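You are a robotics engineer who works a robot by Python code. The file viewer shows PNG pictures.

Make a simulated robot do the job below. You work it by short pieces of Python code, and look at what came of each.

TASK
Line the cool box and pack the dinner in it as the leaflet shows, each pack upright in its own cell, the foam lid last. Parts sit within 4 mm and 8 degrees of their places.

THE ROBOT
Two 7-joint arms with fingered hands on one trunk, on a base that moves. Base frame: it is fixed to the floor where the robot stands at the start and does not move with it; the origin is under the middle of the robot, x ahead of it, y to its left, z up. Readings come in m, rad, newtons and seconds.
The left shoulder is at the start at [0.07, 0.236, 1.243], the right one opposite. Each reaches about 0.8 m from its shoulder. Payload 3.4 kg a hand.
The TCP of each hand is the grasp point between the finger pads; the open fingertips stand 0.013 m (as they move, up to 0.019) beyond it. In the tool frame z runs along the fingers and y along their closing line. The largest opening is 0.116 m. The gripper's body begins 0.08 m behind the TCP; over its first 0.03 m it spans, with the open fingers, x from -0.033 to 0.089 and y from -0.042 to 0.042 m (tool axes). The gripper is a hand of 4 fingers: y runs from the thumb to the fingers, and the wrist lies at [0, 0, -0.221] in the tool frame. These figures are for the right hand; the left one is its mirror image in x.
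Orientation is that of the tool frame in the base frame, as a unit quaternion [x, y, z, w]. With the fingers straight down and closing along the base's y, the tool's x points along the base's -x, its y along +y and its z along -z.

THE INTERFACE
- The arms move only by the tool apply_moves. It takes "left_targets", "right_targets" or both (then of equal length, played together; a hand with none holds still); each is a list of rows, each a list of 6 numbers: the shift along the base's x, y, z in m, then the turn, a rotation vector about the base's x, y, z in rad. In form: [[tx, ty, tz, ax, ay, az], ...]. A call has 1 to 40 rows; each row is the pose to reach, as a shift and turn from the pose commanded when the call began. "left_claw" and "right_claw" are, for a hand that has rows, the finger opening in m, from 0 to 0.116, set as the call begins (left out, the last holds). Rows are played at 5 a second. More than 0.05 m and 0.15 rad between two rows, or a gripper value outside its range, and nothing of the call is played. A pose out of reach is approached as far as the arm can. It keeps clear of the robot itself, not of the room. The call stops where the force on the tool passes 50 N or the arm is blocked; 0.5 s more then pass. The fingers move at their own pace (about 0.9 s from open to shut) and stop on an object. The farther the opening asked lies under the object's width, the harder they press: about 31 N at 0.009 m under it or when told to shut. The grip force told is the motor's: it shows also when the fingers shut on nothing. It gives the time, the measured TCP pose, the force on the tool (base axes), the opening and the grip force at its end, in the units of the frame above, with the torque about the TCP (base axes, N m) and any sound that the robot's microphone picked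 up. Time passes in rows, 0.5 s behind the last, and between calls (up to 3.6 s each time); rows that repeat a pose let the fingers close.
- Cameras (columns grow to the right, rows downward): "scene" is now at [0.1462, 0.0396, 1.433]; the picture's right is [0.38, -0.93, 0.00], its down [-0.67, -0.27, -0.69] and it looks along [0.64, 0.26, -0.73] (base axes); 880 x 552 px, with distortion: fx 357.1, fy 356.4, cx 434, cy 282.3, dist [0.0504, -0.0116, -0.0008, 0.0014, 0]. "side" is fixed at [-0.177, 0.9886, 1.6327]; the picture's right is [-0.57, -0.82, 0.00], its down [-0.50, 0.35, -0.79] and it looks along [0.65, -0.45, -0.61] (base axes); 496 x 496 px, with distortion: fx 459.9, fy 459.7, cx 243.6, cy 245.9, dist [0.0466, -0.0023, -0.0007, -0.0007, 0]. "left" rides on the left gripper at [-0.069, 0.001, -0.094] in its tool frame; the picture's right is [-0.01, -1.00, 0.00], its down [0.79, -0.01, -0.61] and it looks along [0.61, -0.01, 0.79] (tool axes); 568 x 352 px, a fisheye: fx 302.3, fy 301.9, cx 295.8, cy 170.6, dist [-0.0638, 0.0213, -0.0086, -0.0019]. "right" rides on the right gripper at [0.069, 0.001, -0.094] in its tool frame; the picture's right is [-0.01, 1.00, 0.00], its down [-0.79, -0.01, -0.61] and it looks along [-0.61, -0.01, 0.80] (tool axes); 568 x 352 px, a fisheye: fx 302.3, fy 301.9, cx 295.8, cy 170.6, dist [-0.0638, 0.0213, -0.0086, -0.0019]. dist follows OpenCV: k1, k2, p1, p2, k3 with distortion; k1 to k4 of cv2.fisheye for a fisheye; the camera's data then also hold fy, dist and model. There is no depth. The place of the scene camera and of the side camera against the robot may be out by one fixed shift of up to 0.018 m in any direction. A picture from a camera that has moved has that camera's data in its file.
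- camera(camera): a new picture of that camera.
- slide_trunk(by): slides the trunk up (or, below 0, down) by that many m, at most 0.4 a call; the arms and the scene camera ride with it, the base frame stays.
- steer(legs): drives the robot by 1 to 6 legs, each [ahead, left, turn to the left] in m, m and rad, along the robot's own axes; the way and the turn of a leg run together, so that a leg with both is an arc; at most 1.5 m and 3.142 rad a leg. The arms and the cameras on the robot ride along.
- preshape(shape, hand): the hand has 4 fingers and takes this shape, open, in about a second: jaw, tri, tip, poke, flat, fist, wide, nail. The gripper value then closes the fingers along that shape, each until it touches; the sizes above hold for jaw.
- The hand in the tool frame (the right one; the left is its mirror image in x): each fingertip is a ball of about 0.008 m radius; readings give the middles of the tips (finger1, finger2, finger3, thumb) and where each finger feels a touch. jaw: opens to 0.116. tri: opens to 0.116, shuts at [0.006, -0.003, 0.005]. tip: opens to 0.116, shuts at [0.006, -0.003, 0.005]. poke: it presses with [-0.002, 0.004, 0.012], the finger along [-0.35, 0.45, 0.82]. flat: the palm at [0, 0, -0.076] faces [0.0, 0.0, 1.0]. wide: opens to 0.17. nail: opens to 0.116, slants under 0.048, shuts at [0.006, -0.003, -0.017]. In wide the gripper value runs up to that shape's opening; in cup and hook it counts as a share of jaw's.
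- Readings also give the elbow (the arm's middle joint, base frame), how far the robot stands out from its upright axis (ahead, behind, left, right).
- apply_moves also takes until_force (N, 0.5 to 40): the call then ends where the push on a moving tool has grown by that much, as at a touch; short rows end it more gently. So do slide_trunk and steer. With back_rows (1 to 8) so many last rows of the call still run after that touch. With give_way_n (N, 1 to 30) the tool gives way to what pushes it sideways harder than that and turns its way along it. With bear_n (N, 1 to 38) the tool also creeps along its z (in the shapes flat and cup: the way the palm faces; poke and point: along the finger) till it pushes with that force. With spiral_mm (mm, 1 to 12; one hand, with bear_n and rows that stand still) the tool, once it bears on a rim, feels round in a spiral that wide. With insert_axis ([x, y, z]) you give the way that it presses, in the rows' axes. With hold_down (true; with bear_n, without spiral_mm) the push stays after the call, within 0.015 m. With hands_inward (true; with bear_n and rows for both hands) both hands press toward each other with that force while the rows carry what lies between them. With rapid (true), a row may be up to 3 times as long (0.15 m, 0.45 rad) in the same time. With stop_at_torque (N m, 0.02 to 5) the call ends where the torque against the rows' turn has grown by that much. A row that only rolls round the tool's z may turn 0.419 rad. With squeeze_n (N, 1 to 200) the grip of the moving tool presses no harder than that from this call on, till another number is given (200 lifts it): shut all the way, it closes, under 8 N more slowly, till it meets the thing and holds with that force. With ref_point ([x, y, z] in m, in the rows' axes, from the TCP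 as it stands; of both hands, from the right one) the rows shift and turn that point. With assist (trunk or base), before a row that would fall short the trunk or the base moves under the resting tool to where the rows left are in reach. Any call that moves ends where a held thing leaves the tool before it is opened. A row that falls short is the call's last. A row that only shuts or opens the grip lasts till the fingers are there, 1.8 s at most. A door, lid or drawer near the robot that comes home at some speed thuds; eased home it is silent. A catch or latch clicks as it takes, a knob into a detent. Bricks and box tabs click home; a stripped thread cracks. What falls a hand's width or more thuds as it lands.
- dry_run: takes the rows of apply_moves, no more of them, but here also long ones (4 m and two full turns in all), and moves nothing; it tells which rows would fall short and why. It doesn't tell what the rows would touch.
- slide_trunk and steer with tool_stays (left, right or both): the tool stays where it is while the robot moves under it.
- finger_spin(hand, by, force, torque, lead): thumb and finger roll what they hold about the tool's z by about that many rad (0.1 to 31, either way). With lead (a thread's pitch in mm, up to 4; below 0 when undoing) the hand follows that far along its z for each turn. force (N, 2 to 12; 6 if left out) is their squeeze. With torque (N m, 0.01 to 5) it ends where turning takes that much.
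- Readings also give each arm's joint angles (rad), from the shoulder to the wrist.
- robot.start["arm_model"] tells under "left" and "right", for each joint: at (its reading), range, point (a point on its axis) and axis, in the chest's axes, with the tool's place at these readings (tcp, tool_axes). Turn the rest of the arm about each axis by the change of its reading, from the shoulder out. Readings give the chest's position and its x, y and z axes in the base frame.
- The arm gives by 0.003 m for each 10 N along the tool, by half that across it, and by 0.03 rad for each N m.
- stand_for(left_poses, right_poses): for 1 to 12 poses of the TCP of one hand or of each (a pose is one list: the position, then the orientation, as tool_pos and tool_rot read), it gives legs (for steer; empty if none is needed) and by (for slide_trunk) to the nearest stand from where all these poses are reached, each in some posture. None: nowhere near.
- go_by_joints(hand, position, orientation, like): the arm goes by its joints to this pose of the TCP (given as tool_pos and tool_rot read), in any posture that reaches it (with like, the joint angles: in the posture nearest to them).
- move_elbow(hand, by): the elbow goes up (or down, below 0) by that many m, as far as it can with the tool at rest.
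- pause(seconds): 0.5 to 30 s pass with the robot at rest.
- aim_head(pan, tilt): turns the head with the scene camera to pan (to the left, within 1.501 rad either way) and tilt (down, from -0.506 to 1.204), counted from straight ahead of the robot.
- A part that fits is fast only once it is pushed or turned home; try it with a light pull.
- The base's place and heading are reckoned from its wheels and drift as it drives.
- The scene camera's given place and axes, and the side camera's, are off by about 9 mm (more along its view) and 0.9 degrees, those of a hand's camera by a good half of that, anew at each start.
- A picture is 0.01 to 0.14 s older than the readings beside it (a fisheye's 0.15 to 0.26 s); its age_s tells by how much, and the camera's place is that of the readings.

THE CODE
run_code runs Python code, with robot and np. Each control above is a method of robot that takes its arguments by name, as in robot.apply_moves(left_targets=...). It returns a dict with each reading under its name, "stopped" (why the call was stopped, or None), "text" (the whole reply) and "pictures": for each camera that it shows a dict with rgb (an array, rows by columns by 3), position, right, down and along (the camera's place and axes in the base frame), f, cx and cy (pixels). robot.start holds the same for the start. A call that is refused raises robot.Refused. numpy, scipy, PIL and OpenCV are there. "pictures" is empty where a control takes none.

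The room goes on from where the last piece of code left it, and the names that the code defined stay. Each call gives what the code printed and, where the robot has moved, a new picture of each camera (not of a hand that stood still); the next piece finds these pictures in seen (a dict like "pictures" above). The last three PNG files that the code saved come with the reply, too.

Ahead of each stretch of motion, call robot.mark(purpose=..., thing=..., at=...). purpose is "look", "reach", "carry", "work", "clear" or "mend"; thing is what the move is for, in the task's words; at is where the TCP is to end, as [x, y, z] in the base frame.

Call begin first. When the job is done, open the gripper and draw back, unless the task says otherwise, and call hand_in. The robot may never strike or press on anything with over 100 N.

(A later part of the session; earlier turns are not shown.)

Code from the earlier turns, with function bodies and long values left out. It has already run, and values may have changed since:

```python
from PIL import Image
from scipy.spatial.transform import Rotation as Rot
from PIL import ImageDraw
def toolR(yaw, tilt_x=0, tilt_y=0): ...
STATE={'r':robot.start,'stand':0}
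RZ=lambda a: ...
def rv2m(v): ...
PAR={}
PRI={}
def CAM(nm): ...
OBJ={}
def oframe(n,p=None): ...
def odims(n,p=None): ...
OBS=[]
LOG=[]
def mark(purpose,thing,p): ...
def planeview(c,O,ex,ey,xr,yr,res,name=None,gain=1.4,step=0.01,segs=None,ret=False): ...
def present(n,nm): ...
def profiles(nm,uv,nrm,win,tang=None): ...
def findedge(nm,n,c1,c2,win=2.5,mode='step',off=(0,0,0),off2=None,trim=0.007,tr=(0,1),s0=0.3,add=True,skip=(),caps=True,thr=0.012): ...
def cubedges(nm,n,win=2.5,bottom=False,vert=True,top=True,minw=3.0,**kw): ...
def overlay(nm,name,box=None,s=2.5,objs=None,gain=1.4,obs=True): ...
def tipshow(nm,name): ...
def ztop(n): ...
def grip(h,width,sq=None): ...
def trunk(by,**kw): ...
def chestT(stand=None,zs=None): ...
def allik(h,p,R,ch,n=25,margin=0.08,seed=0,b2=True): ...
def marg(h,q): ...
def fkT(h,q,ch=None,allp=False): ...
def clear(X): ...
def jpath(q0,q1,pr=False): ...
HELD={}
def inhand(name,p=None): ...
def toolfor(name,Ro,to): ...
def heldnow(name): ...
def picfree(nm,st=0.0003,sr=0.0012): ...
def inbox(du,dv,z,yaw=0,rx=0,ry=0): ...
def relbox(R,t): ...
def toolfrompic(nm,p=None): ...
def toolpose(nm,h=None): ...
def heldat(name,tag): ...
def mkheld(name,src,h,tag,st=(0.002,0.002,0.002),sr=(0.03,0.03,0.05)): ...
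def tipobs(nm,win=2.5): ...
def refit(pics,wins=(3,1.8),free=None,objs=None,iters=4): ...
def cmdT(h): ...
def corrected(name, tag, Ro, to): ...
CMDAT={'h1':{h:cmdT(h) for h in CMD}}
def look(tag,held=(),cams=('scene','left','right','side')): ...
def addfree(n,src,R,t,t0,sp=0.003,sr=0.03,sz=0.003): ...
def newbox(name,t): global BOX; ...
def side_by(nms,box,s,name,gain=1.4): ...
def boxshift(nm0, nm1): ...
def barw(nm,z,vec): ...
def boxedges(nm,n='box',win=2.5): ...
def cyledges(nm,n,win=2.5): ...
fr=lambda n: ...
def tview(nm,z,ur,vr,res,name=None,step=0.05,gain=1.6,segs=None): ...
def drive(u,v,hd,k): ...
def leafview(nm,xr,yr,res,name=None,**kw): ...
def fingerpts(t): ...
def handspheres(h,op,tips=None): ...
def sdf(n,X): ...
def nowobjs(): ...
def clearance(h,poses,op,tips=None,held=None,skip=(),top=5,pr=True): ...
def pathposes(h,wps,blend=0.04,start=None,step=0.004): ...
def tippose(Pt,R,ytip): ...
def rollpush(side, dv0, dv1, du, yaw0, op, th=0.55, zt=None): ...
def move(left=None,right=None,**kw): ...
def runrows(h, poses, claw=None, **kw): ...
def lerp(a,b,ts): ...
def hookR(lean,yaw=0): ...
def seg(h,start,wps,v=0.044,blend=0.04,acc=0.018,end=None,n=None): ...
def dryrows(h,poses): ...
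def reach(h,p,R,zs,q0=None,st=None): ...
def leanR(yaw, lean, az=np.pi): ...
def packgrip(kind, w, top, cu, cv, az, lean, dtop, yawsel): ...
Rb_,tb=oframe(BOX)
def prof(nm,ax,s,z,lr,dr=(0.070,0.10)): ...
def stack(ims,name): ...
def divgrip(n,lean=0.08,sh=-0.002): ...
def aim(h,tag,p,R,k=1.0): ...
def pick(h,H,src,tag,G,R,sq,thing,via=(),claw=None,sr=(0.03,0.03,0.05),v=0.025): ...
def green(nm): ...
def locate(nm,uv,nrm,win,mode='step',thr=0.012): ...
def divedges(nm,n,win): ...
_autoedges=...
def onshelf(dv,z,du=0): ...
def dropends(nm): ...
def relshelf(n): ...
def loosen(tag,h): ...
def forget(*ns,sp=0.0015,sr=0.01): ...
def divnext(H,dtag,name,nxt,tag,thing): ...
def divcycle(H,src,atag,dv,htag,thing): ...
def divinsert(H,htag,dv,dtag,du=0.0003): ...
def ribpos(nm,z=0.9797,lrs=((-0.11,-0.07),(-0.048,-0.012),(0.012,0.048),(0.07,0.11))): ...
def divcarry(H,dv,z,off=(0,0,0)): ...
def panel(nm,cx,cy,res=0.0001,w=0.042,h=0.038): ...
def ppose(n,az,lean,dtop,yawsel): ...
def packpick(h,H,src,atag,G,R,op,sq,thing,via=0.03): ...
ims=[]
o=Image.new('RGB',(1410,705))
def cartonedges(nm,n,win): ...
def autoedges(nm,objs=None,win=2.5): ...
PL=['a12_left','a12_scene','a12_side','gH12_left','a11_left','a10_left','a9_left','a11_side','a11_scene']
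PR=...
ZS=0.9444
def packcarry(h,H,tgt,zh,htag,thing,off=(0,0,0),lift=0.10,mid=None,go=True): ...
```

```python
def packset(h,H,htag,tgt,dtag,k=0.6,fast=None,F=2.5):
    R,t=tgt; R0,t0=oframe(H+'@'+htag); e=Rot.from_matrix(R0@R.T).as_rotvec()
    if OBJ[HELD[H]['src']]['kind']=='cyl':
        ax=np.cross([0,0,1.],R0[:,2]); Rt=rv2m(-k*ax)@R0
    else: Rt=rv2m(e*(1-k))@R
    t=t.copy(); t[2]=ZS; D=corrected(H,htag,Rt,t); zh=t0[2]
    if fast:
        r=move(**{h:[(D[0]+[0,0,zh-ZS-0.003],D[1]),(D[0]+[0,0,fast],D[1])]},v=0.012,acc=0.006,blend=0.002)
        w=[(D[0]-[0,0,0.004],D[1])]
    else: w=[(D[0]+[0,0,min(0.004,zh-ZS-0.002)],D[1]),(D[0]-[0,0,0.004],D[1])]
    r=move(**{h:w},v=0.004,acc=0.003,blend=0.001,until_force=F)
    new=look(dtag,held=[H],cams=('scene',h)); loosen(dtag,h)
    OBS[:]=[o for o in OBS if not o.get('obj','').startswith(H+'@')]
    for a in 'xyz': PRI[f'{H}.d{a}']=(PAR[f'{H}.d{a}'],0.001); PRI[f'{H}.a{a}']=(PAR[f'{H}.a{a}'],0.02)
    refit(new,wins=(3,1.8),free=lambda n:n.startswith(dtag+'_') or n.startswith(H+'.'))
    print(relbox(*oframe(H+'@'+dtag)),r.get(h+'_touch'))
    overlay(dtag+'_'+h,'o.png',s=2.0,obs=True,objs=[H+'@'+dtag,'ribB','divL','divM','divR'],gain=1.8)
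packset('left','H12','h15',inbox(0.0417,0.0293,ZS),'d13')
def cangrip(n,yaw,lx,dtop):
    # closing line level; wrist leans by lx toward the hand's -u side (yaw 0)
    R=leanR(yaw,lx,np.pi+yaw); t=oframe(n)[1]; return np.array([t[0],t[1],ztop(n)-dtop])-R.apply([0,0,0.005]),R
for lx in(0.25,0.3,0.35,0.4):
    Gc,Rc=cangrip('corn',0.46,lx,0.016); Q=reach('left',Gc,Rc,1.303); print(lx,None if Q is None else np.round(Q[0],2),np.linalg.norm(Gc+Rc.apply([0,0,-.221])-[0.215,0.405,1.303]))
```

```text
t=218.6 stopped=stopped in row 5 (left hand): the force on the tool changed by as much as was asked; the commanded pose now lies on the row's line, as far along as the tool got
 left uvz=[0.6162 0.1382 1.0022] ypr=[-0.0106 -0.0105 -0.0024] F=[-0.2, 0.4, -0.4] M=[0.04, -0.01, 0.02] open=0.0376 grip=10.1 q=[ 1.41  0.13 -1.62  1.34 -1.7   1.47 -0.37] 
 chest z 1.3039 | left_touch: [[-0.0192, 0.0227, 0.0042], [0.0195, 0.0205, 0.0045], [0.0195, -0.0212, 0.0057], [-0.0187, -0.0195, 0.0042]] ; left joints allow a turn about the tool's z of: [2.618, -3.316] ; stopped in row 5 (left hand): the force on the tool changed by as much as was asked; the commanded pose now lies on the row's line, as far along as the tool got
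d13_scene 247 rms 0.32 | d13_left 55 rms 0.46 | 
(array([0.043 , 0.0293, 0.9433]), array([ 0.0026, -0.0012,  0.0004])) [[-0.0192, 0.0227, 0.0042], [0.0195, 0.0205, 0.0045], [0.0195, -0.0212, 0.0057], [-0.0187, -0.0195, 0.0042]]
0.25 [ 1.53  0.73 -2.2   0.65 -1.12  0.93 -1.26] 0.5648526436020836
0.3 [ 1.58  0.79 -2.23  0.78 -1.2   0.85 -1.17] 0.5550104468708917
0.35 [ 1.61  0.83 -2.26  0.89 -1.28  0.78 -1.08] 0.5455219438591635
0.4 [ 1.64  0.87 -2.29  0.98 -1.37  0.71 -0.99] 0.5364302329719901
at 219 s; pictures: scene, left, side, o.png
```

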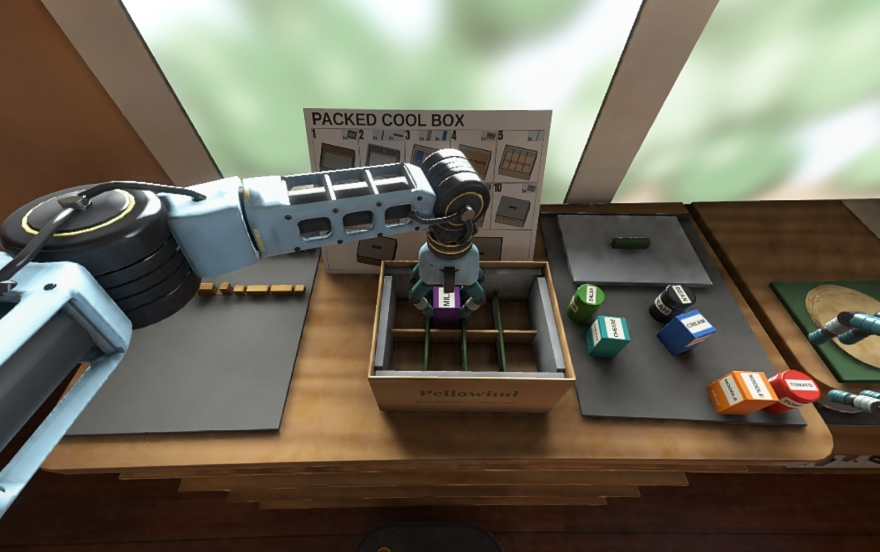

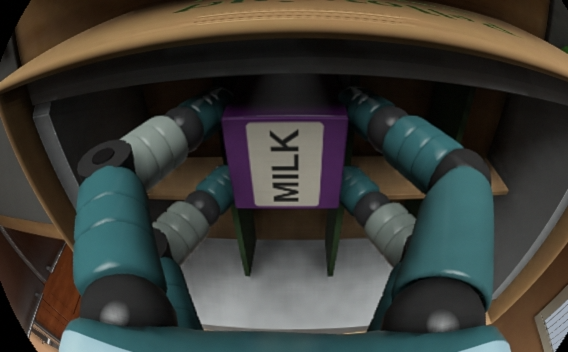

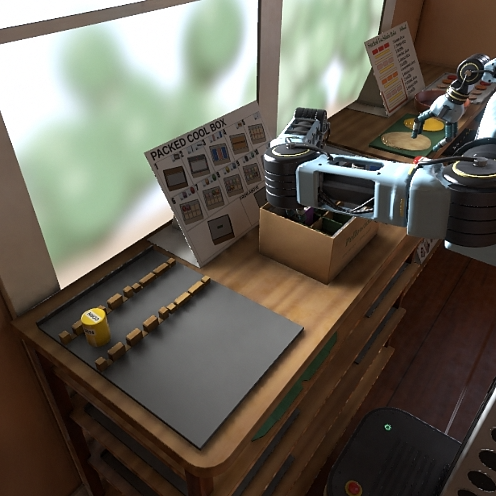

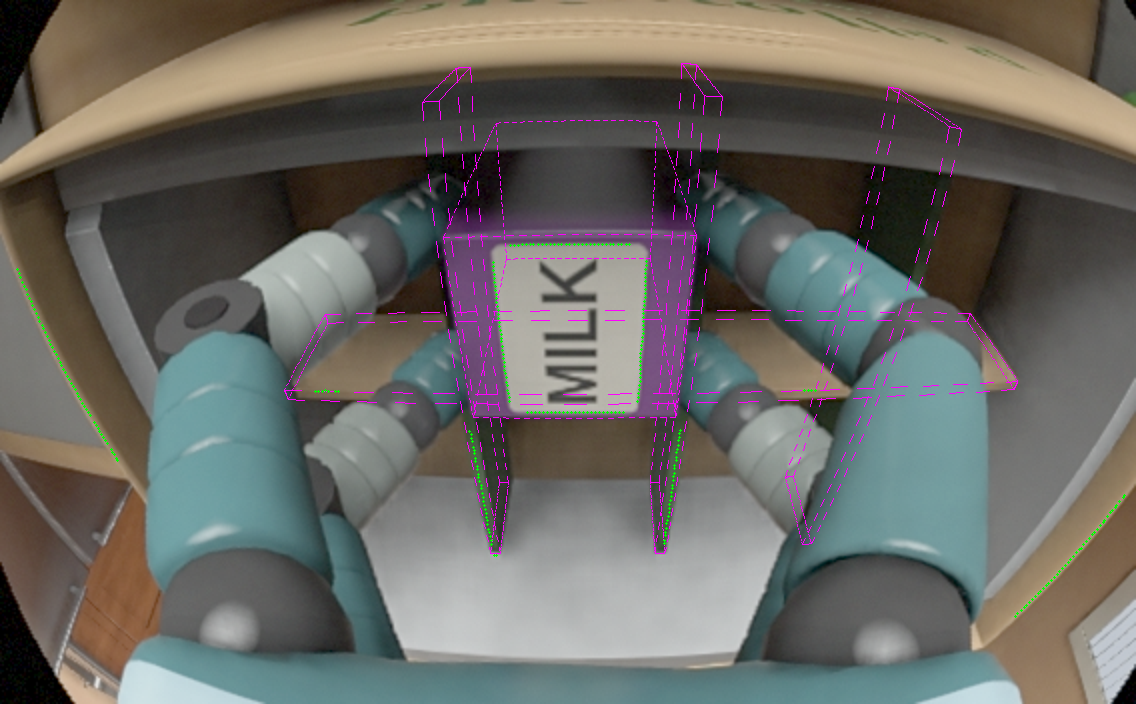

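```python
def placed(H,dtag,name,clock):
    R_,t_=oframe(H+'@'+dtag); t_=t_.copy(); t_[2]=ZS
    addfree(name,HELD[H]['src'],RZ(Rot.from_matrix(R_).as_euler('xyz')[2]),t_,clock-0.1,sp=0.002,sz=0.0003); PRI[name+'.rx']=(0,0.003); PRI[name+'.ry']=(0,0.003)
Gc,Rc=cangrip('corn',0.46,0.32,0.016)
p0,R0=cmdT('left')
wps=[(p0+[0,0,0.085],R0),(np.array([0.66,0.45,1.09]),leanR(0.25,0.15,np.pi+0.25)),(Gc+[0,0,0.11],Rc),(Gc+[0,0,0.055],Rc)]; bl=[0.04,0.08,0.04]
c=clearance('left',pathposes('left',wps,blend=bl),0.050)
r=move(left=wps+[(Gc,Rc)],blend=bl+[0.001],dry=True)
if 'every row is in reach' in r['text']:
    mark('clear','milk',wps[0][0])
    r=move(left=wps,blend=bl,lclaw=0.050,acc=0.012)
    placed('H12','d13','milkB',r['clock'])
    new=look('a13',cams=('scene','left','right','side')); loosen('a13','left'); loosen('a13','right')
    refit(new,free=lambda n:n.startswith('a13_') or n.split('.')[0] in('milkB','corn','tomato'))
    print(relbox(*oframe('milkB')))
    for n in('corn','tomato'): print(n,np.round(oframe(n)[1],4),odims(n))
    print(cmdT('left')[0]-toolfrompic('a13_left')[0],cmdT('right')[0]-toolfrompic('a13_right')[0])
    overlay('a13_left','o.png',s=2.0,obs=True,gain=1.8); overlay('a13_right','o3.png',box=(200,0,460,240),s=4.0,obs=True,gain=1.5); overlay('a13_scene','o2.png',box=(355,240,595,400),s=5,obs=True,objs=['milkB','ribB','divL','divM','divR'],gain=1.8)
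```

```text
clear mm: divL 10.6 divM 10.6 linB 12.1 ribB 18.7 box 24.0
19 rows: every row is in reach
left fingertips at the last pose, as now bent (base frame): [[0.522, 0.894, 0.96], [0.496, 0.869, 0.948], [0.533, 0.831, 0.947], [0.559, 0.855, 0.96]]
t=223.6 stopped=None
 left uvz=[0.7555 0.6739 1.0131] ypr=[0.4581 0.2779 0.1411] F=[-0.4, 0.3, -0.3] M=[0.02, 0.01, -0.01] open=0.0497 grip=0.0 q=[ 1.36  0.94 -1.49  0.94 -1.77  1.14 -1.08] 
 chest z 1.3076 | left joints allow a turn about the tool's z of: [1.92, -4.014]
a13_scene 264 rms 0.37 | a13_left 15 rms 0.50 | a13_right 139 rms 0.50 | a13_side 71 rms 0.54 | 
(array([0.0423, 0.0276, 0.9444]), array([ 0.0006, -0.0001, -0.0101]))
corn [0.7565 0.6758 0.9076] [0.0456 0.0456 0.0618]
tomato [ 0.5012 -0.3653  0.9076] [0.0456 0.0456 0.0618]
[-0.0002  0.0005  0.0003] [0.0001 0.0007 0.0011]
at 224 s; pictures: scene, left, side, o.png, o3.png, o2.png
```

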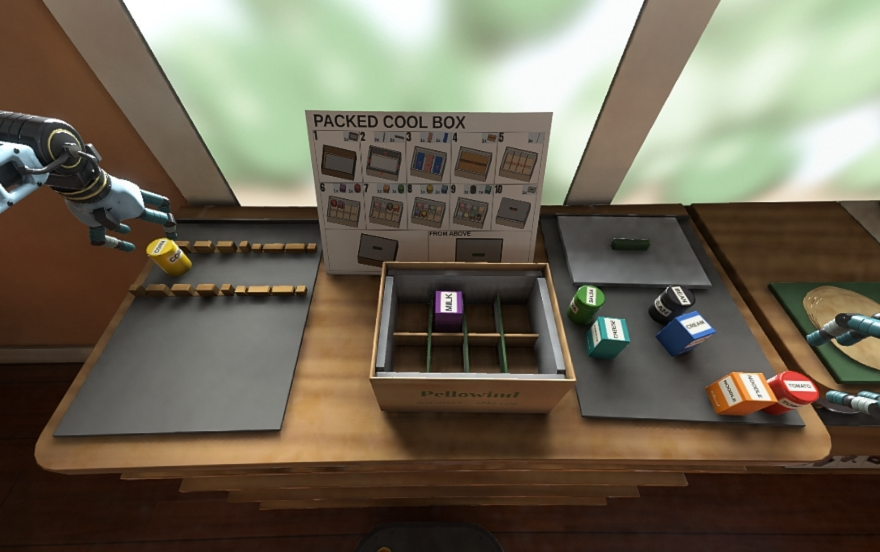

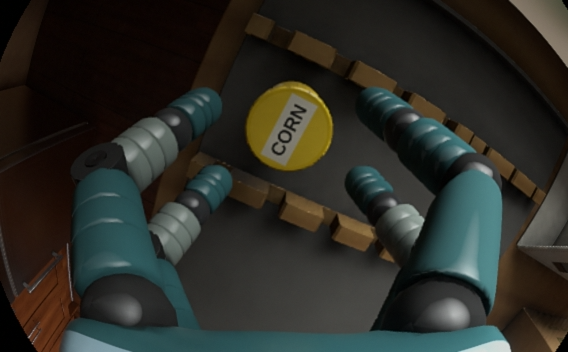

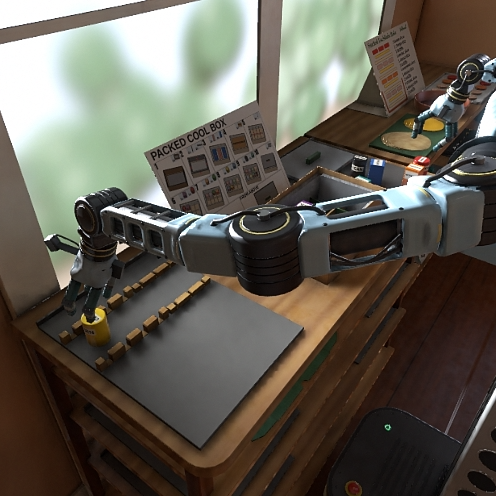

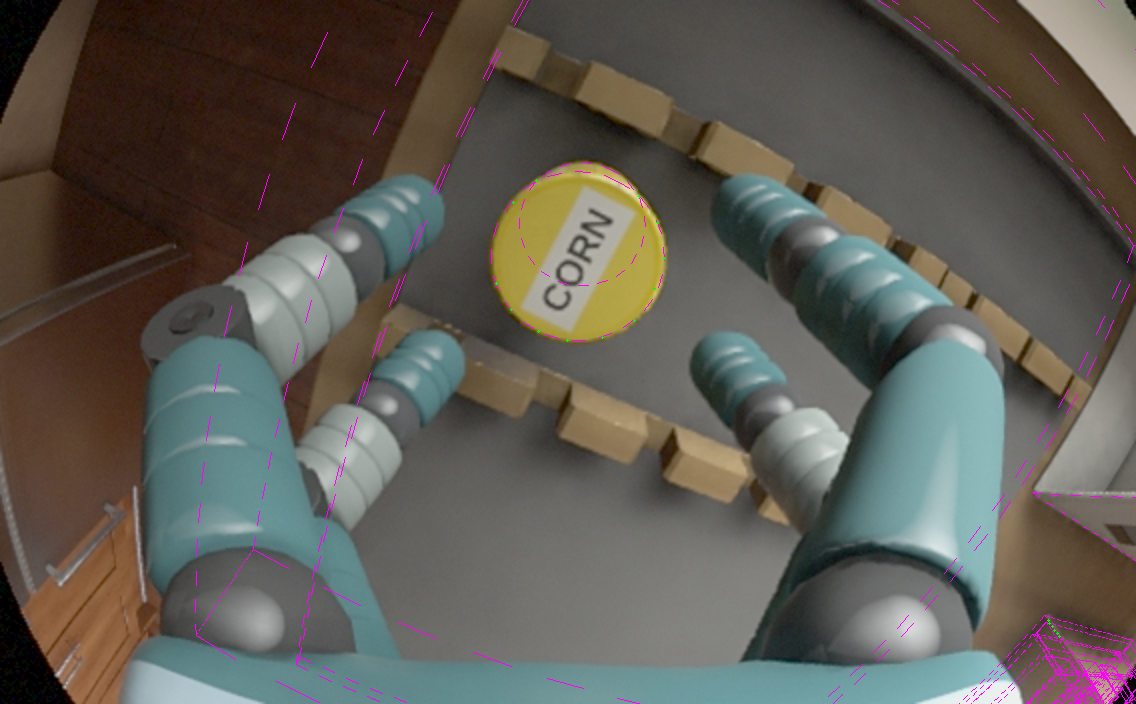

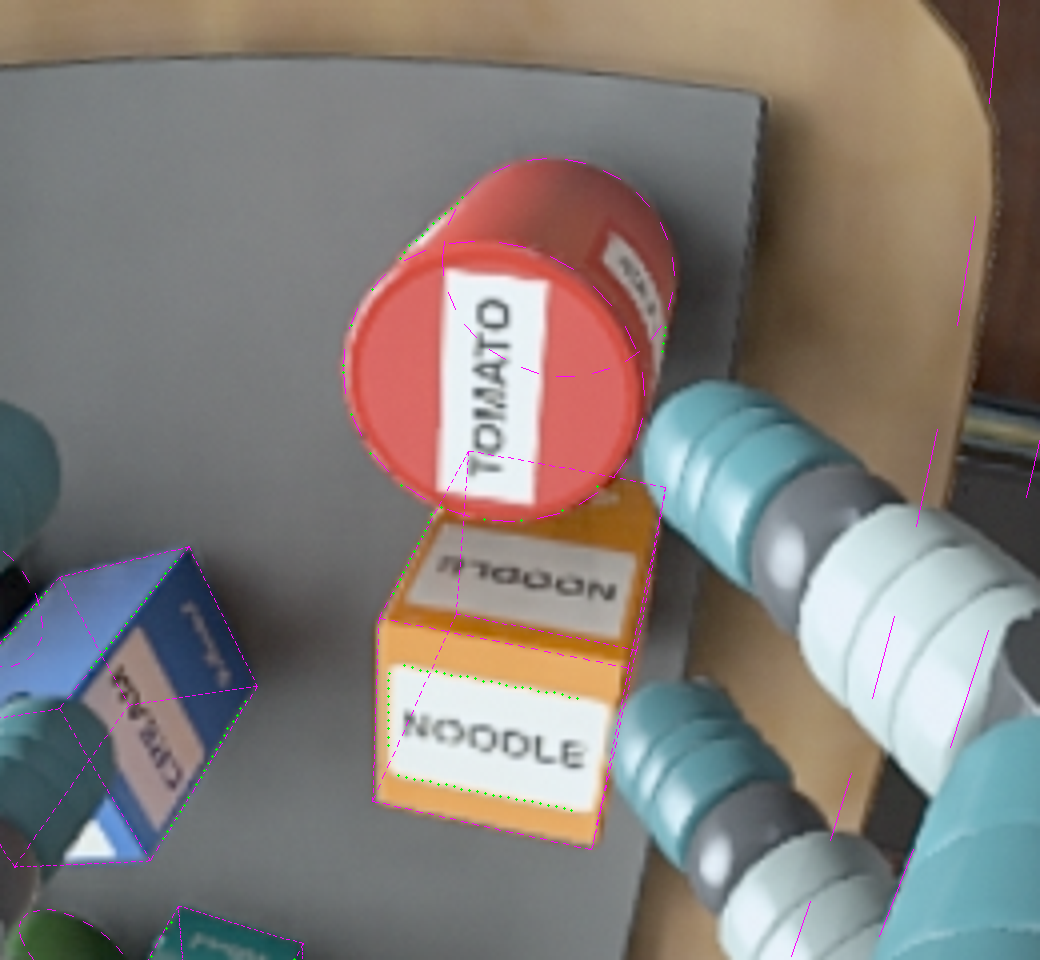

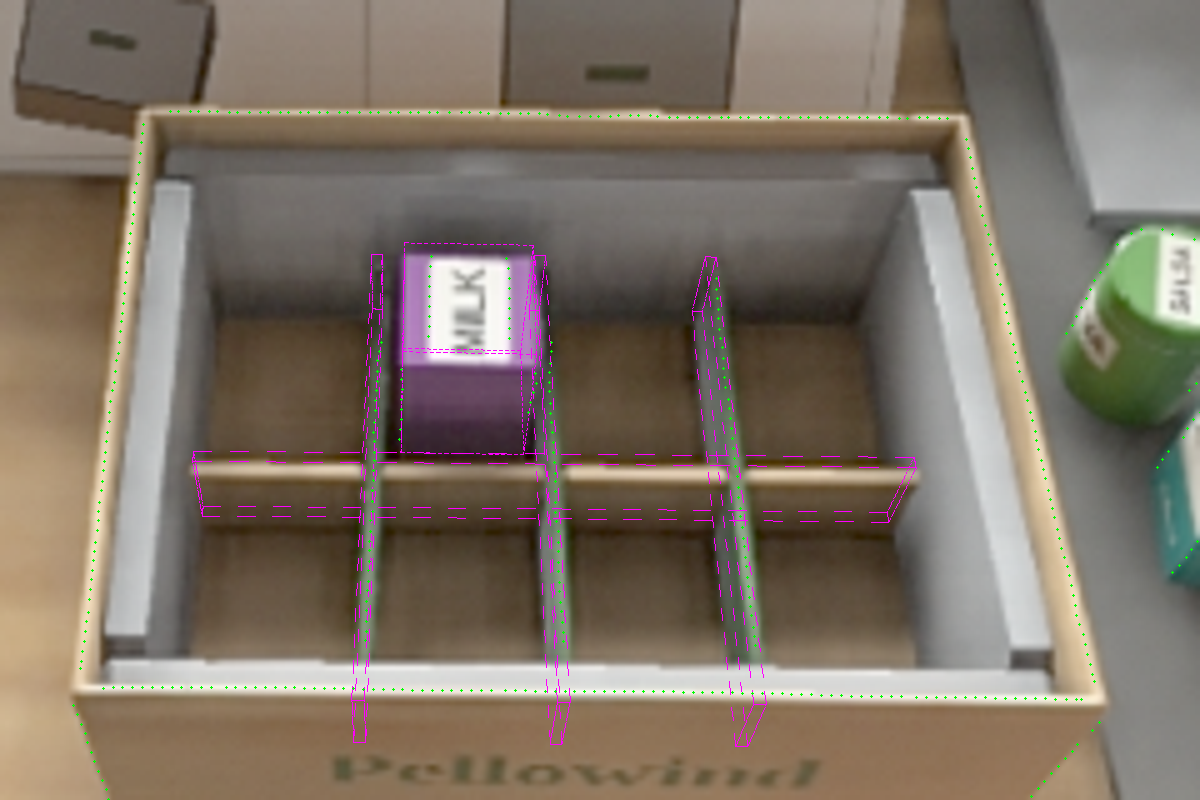

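```python
print(ribpos('a12_scene'),ribpos('d13_scene'),ribpos('a13_scene'))
print([(k,round(PAR[k],4)) for k in PAR if k.startswith('a13_scene') or k.startswith('a12_scene')])
new=look('a14',cams=('scene',)); refit(new,free=lambda n:n.startswith('a14_')); print(ribpos('a14_scene'))
ims=[]
for nm in('a12_scene','d13_scene','a14_scene'):
    ims.append(planeview(CAM(nm),[tb[0],tb[1],0.9797],-Rb_[:,1],-Rb_[:,0],(-0.16,0.16),(-0.16,0.09),0.00046,gain=1.8,step=0.02))
o=Image.new('RGB',(1400,1100))
for i,im in enumerate(ims): o.paste(im,((i%2)*700,(i//2)*550))
o.save('o.png'); overlay('a14_scene','o2.png',box=(355,240,595,420),s=5,obs=True,objs=['milkB','ribB','box','linB','linF','linL','linR'],gain=1.8)
print(LOG[-1][2])
```

```text
[0.5 0.3 0.6 0.4] [ 0.1  0.1 -0.3  0.3] [-4.1 -4.5 -4.5 -4.4]
[('a12_scene.tx', np.float64(-0.0003)), ('a12_scene.rx', np.float64(0.001)), ('a12_scene.ty', np.float64(-0.0002)), ('a12_scene.ry', np.float64(0.0008)), ('a12_scene.tz', np.float64(0.0002)), ('a12_scene.rz', np.float64(-0.0006)), ('a13_scene.tx', np.float64(-0.0013)), ('a13_scene.rx', np.float64(0.0005)), ('a13_scene.ty', np.float64(-0.0004)), ('a13_scene.ry', np.float64(0.0014)), ('a13_scene.tz', np.float64(-0.0001)), ('a13_scene.rz', np.float64(-0.0006))]
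a14_scene 265 rms 0.44 | 
[-4.  -4.4 -4.4 -4.3]
clock: 223.6
left_tool_pos: [0.527, 0.8615, 1.0131]
left_tool_rot: [-0.364, 0.918, 0.06, 0.146]
left_ft_force: [-0.4, 0.3, -0.3]
left_moment: [0.02, 0.01, -0.01]
left_opening: 0.0497
left_grip_force: 0.0
left_shape: jaw
left_fingertips: [[-0.0189, 0.033, 0.005], [0.0196, 0.0328, 0.0053], [0.0192, -0.0332, 0.0051], [-0.019, -0.033, 0.004]]
left_joint angles: [1.358, 0.942, -1.492, 0.944, -1.77, 1.138, -1.08]
left_elbow: [0.1942, 0.6952, 1.2706]
right_tool_pos: [0.5869, -0.2071, 1.0397]
right_tool_rot: [0.794, -0.588, 0.09, -0.122]
right_ft_force: [0.3, -0.1, -0.4]
right_moment: [0.01, -0.03, -0.01]
right_opening: 0.0561
right_grip_force: 0.0
right_shape: jaw
right_fingertips: [[0.0197, 0.0363, 0.0038], [-0.0186, 0.0358, 0.0054], [-0.0186, -0.0355, 0.0055], [0.0198, -0.0361, 0.0044]]
right_joint angles: [1.623, 2.011, -1.78, 1.965, -1.648, 1.124, -0.026]
right_elbow: [0.2214, -0.2801, 1.2972]
left joints allow a turn about the tool's z of: [1.92, -4.014]
trunk travel left (down, up): [-0.81, 0.13]
robot x, y, heading: [0.0913, 0.1965, 0.305]
stands out: [0.667, 0.263, 0.564, 0.632]
chest position: [0.0964, 0.1986, 1.3076]
chest axes: [[0.9527, 0.3038, -0.0019], [-0.3038, 0.9527, 0.0003], [0.0019, 0.0003, 1.0]]
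head pan, tilt: [0.0, 0.93]
at 224 s; pictures: o.png, o2.png
```

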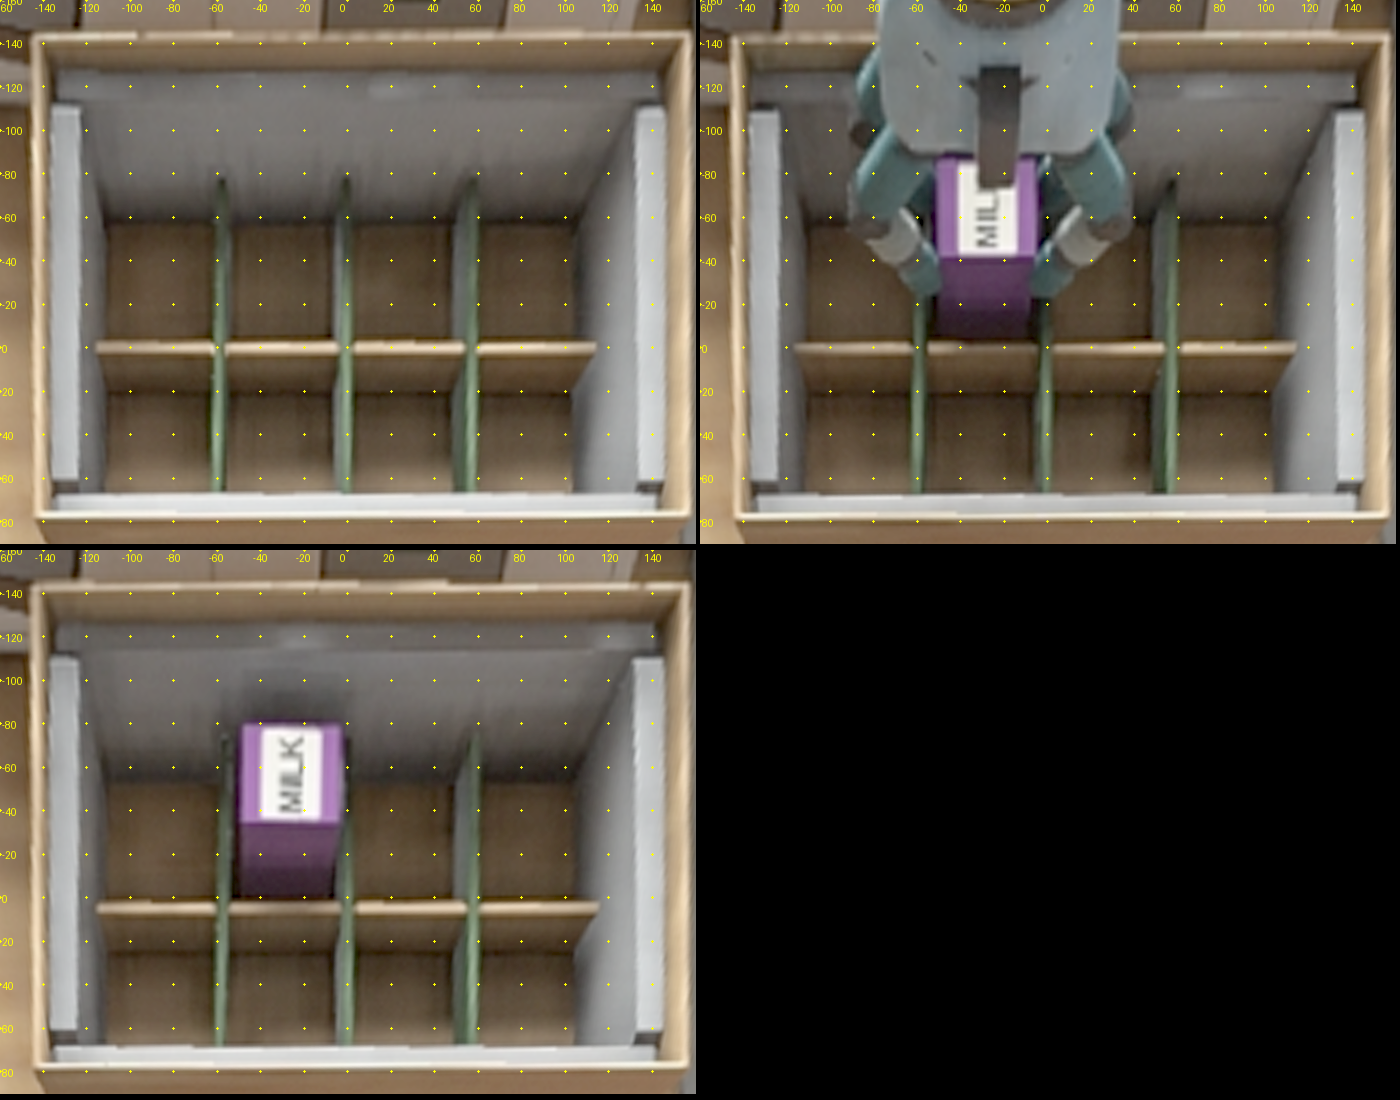

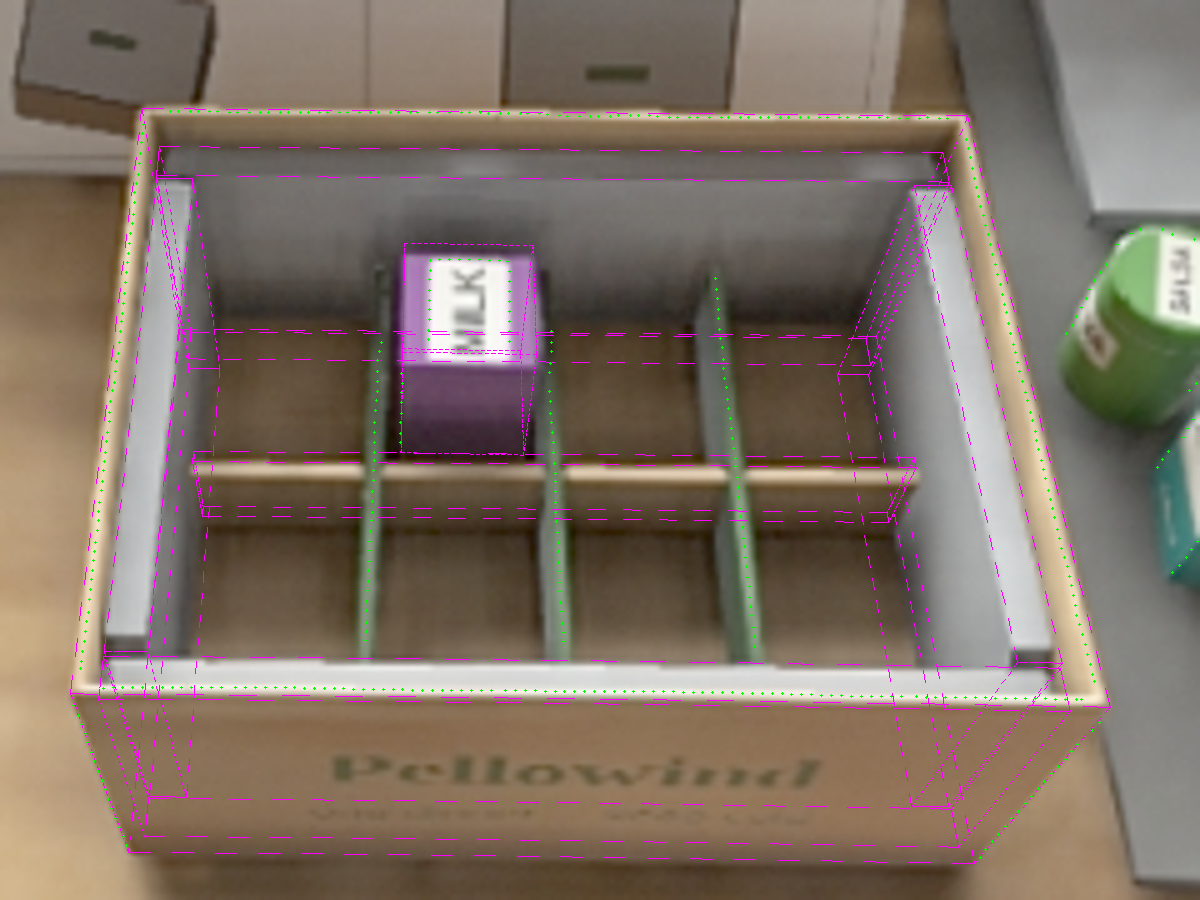

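```python
print(LOG[-1][0]['left_targets'][:6],len(LOG[-1][0]['left_targets']))
def setbox(n,du,dv=None,yaw=None):
    q,e=relbox(*oframe(n)); p=inbox(du,q[1] if dv is None else dv,0)[1]; PAR[n+'.u'],PAR[n+'.v']=p[:2]
    if yaw is not None: PAR[n+'.yaw']=Rot.from_matrix(Rb_).as_euler('xyz')[2]+yaw
    for k in('u','v','yaw'): PRI[n+'.'+k]=(PAR[n+'.'+k],PRI[n+'.'+k][1])
forget('shelfB','ribB','divL','divM','divR','milkB',sr=0.03)
setbox('shelfB',-0.0043,-0.0005,0.0); setbox('divL',-0.0043,0.058,-0.04); setbox('divM',-0.0043,-0.0004); setbox('divR',-0.0043,-0.058); setbox('milkB',0.0365)
for n in('divL','divM','divR'): PRI[n+'.u']=(PAR[n+'.u'],0.0004); PRI[n+'.rx']=(0,0.005)
IN=('shelfB','divL','divM','divR','milkB')
refit(['a13_scene','a14_scene','a13_side'],wins=(2.5,1.8),free=lambda n:n.startswith('a14_') or n.startswith('a13_scene') or (n.split('.')[0] in IN and n.split('.')[1] in('u','v','yaw')))
for n in IN: print(n,relbox(*oframe(n)))
print(ribpos('a14_scene'))
overlay('a14_scene','o2.png',box=(355,240,595,400),s=5.5,obs=True,objs=list(IN)+['ribB','box'],gain=1.8)
OPM=0.030; RM=Rot.from_matrix(Rb_)*toolR(0)
def pushpose(du_face): return inbox(du_face-0.0083-0.019,0.0,0.9755)[1],RM
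A_=pushpose(-0.0043-0.002-0.005); B_=pushpose(-0.002)
clearance('left',[(A_[0]+[0,0,z],RM) for z in np.arange(0,0.1,0.004)],OPM,top=7); clearance('left',[B_],OPM,top=7)
```

```text
[[0.0, 0.0, 0.00927, -0.0, -0.0, 0.0], [0.0, 0.0, 0.03013, -0.0, -0.0, 0.0], [-0.00038, 0.00236, 0.06234, 0.00052, -0.00108, 0.00196], [-0.00547, 0.03421, 0.08518, 0.00761, -0.01562, 0.02849], [-0.01217, 0.07616, 0.0857, 0.01694, -0.03476, 0.06342], [-0.01888, 0.11811, 0.08608, 0.02627, -0.05391, 0.09836]] 19
a13_scene 277 rms 0.30 | a14_scene 278 rms 0.31 | a13_side 71 rms 0.54 | 
shelfB (array([-0.0046,  0.    ,  0.9415]), array([ 0.    ,  0.    , -0.0003]))
divL (array([-0.0043,  0.0572,  0.9444]), array([-0.0017,  0.    , -0.0275]))
divM (array([-0.0043, -0.0008,  0.9443]), array([-0.0092,  0.    , -0.0039]))
divR (array([-0.0046, -0.0582,  0.9446]), array([-0.0052,  0.0002, -0.0079]))
milkB (array([0.0374, 0.0272, 0.9444]), array([ 0.0006, -0.0001, -0.016 ]))
[-4.1 -4.5 -4.5 -4.5]
  clear mm: ribB 4.3 divM 12.7 divR 13.7 divL 13.9 linF 15.1 shelfB 18.1 chickB 23.5
  clear mm: ribB -4.9 divM 12.7 divL 13.6 divR 13.8 milkB 16.0 shelfB 18.1 chickB 23.5
at 224 s; pictures: o2.png
```

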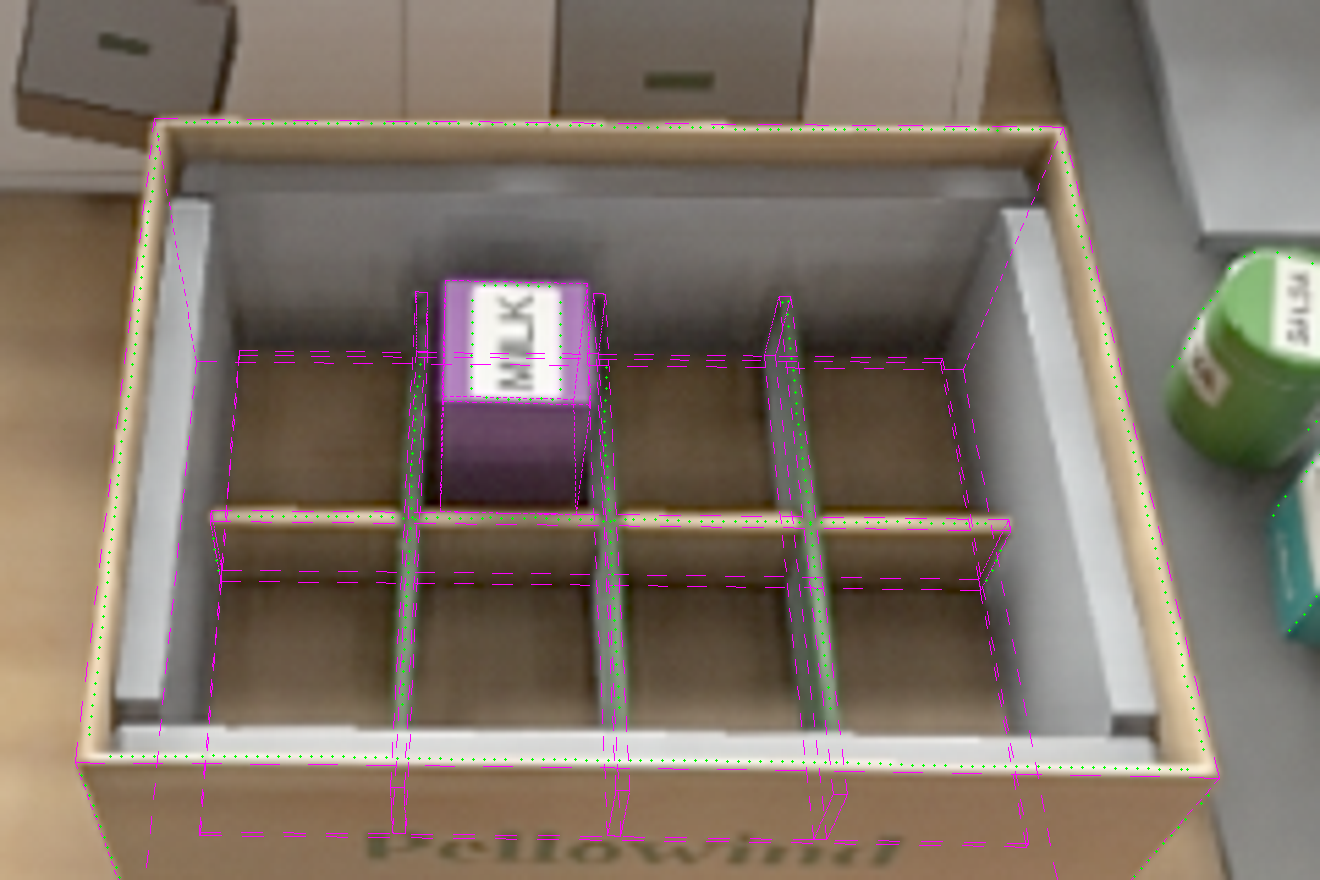

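```python
A_=pushpose(-0.0046-0.002-0.005); Ac=(A_[0]+[-0.001,0.002,0],RM); p0,R0=cmdT('left')
wps=[(p0+[-0.02,-0.02,0.06],R0),(np.array([0.57,0.28,1.08]),RM),(Ac[0]+[0,0,0.095],RM),Ac]; bl=[0.05,0.08,0.035]
c=clearance('left',pathposes('left',wps,blend=bl),OPM)
rows=seg('left',cmdT('left'),wps,blend=bl,acc=0.014,end=0.007)
if dryrows('left',rows):
    mark('mend','shelf',A_[0])
    r=runrows('left',rows,claw=OPM)
    new=look('m2',cams=('scene','left')); loosen('m2','left')
    refit(new,free=lambda n:n.startswith('m2_'))
    pa,Ra=toolfrompic('m2_left'); print(relbox(Ra,pa),cmdT('left')[0]-pa,ribpos('m2_scene'),r['left_fingertips'])
    overlay('m2_left','o.png',s=2.2,obs=True,objs=list(IN)+['ribB','box'],gain=1.8)
```

```text
clear mm: ribB 5.6 divM 10.7 divL 12.3 linF 13.8 divR 15.4
21 rows: every row is in reach
t=228.8 stopped=None
 left uvz=[0.5356 0.1087 0.9751] ypr=[-0.0005 -0.0073  0.0051] F=[0.1, -0.2, 0.7] M=[-0.02, -0.01, 0.02] open=0.0304 grip=0.0 q=[ 1.36  0.1  -1.7   1.57 -1.78  1.43 -0.08] 
 chest z 1.3073 | left joints allow a turn about the tool's z of: [2.793, -3.142]
m2_scene 223 rms 0.32 | m2_left 77 rms 0.73 | 
(array([-0.0392, -0.0009,  0.9725]), array([ 3.1343, -0.0079,  3.1406])) [-0.0007  0.0029  0.003 ] [-4.1 -1.   3.1 -4.3] [[-0.0191, 0.023, 0.0041], [0.019, 0.0236, 0.0052], [0.0192, -0.0234, 0.0048], [-0.019, -0.0223, 0.0043]]
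at 229 s; pictures: scene, left, side, o.png
```

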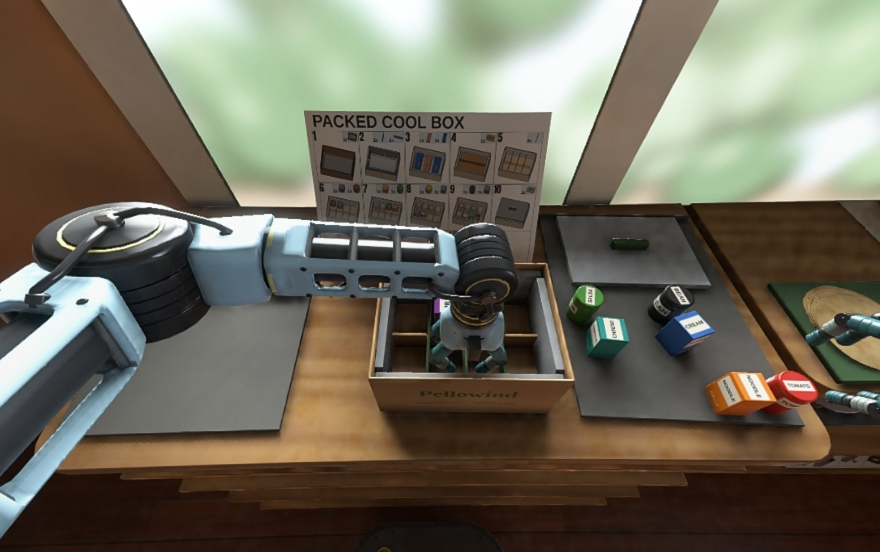

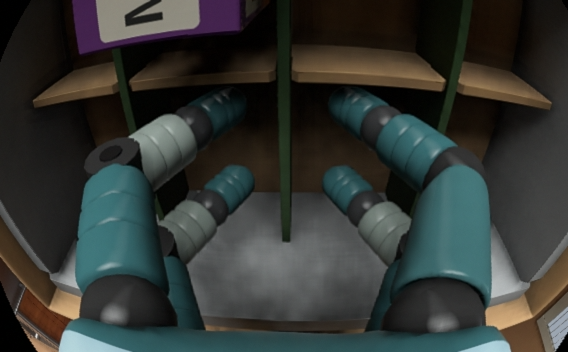

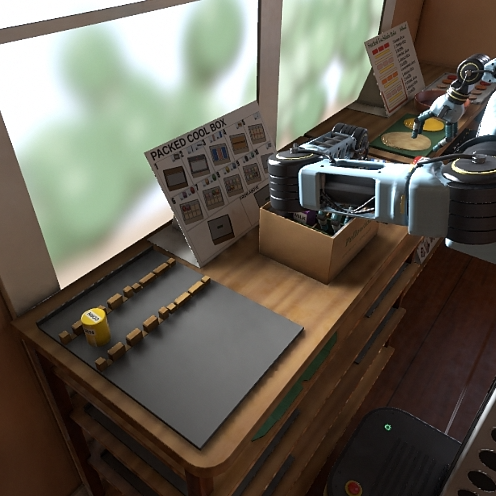

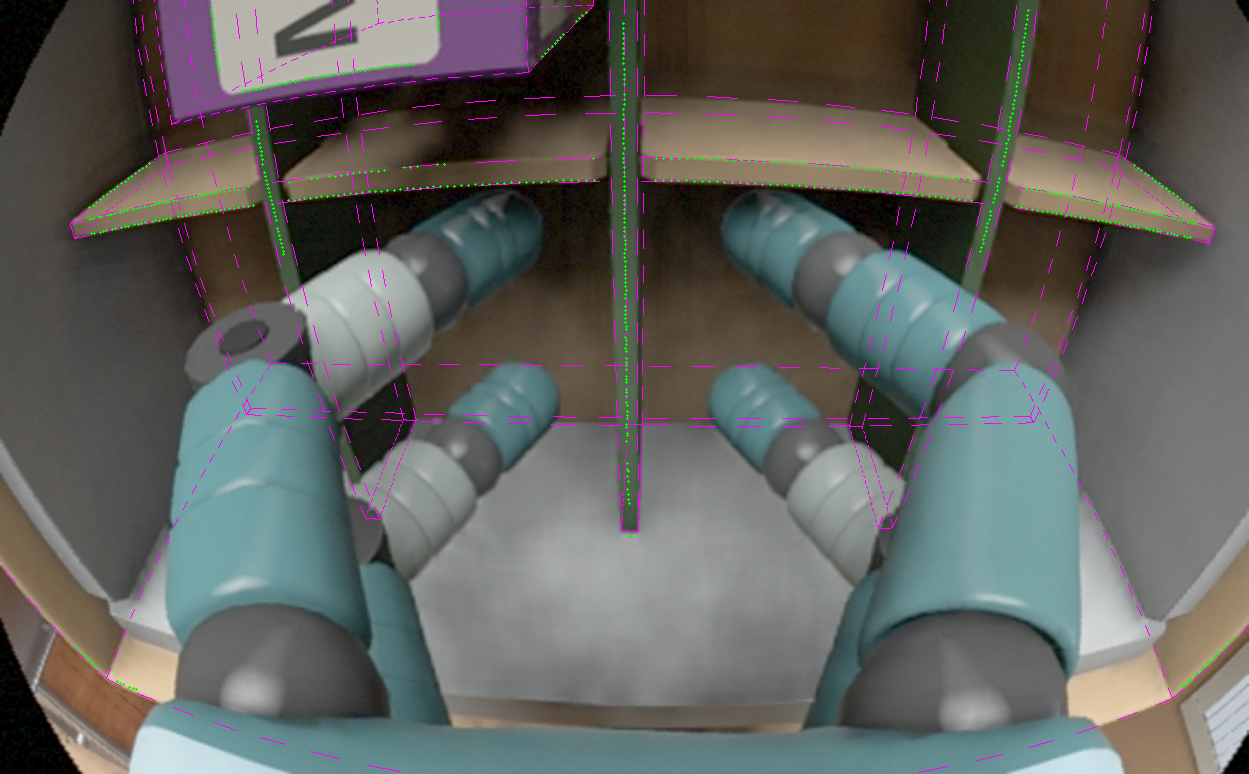

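```python
p0,R0=cmdT('left'); mark('mend','shelf',p0+Rb_[:,0]*0.0098)
r=move(left=[(p0+Rb_[:,0]*0.0098,R0)],v=0.003,acc=0.003,end=0.0015)
def insidefit(pics,tag,shift=0.0):
    forget(*INS,'ribB',sr=0.02)
    for n in INS:
        PAR[n+'.u']+=shift; PRI[n+'.u']=(PAR[n+'.u'],0.0006 if n.startswith('div') else 0.002)
    refit(pics,wins=(2.5,1.8),free=lambda n:n.startswith(tag+'_') or (n.split('.')[0] in INS and n.split('.')[1] in('u','v','yaw')))
    for n in INS: q,e=relbox(*oframe(n)); print(n,np.round(q[:2]*1000,1),round(e[2],3),end=' | ')
    print()
INS=list(IN)
new=look('m3',cams=('scene','left')); loosen('m3','left')
print(ribpos('m3_scene'),r.get('left_touch'))
insidefit(new,'m3',shift=0.0043)
overlay('m3_left','o.png',s=2.2,obs=True,objs=list(IN)+['ribB','box'],gain=1.8)
```

```text
t=230.0 stopped=None
 left uvz=[0.5437 0.1086 0.9744] ypr=[-0.0005 -0.0073  0.0051] F=[-0.7, -0.9, 0.8] M=[0.0, 0.02, 0.01] open=0.0304 grip=0.0 q=[ 1.36  0.09 -1.7   1.53 -1.77  1.43 -0.11] 
 chest z 1.3073 | left_touch: [[-0.0258, 0.0271, -0.0019], -, -, -] ; left joints allow a turn about the tool's z of: [2.793, -3.142]
[ -0.5   5.6 -10.7  -2.1] [[-0.0258, 0.0271, -0.0019], None, None, None]
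m3_scene 217 rms 0.31 | m3_left 65 rms 0.22 | 
shelfB [-0.5 -0.7] 0.011 | divL [-0.  57.7] -0.009 | divM [-0.  -1.4] 0.001 | divR [ -0.3 -59.5] -0.001 | milkB [42.7 27.2] -0.021 |
at 230 s; pictures: scene, left, side, o.png
```

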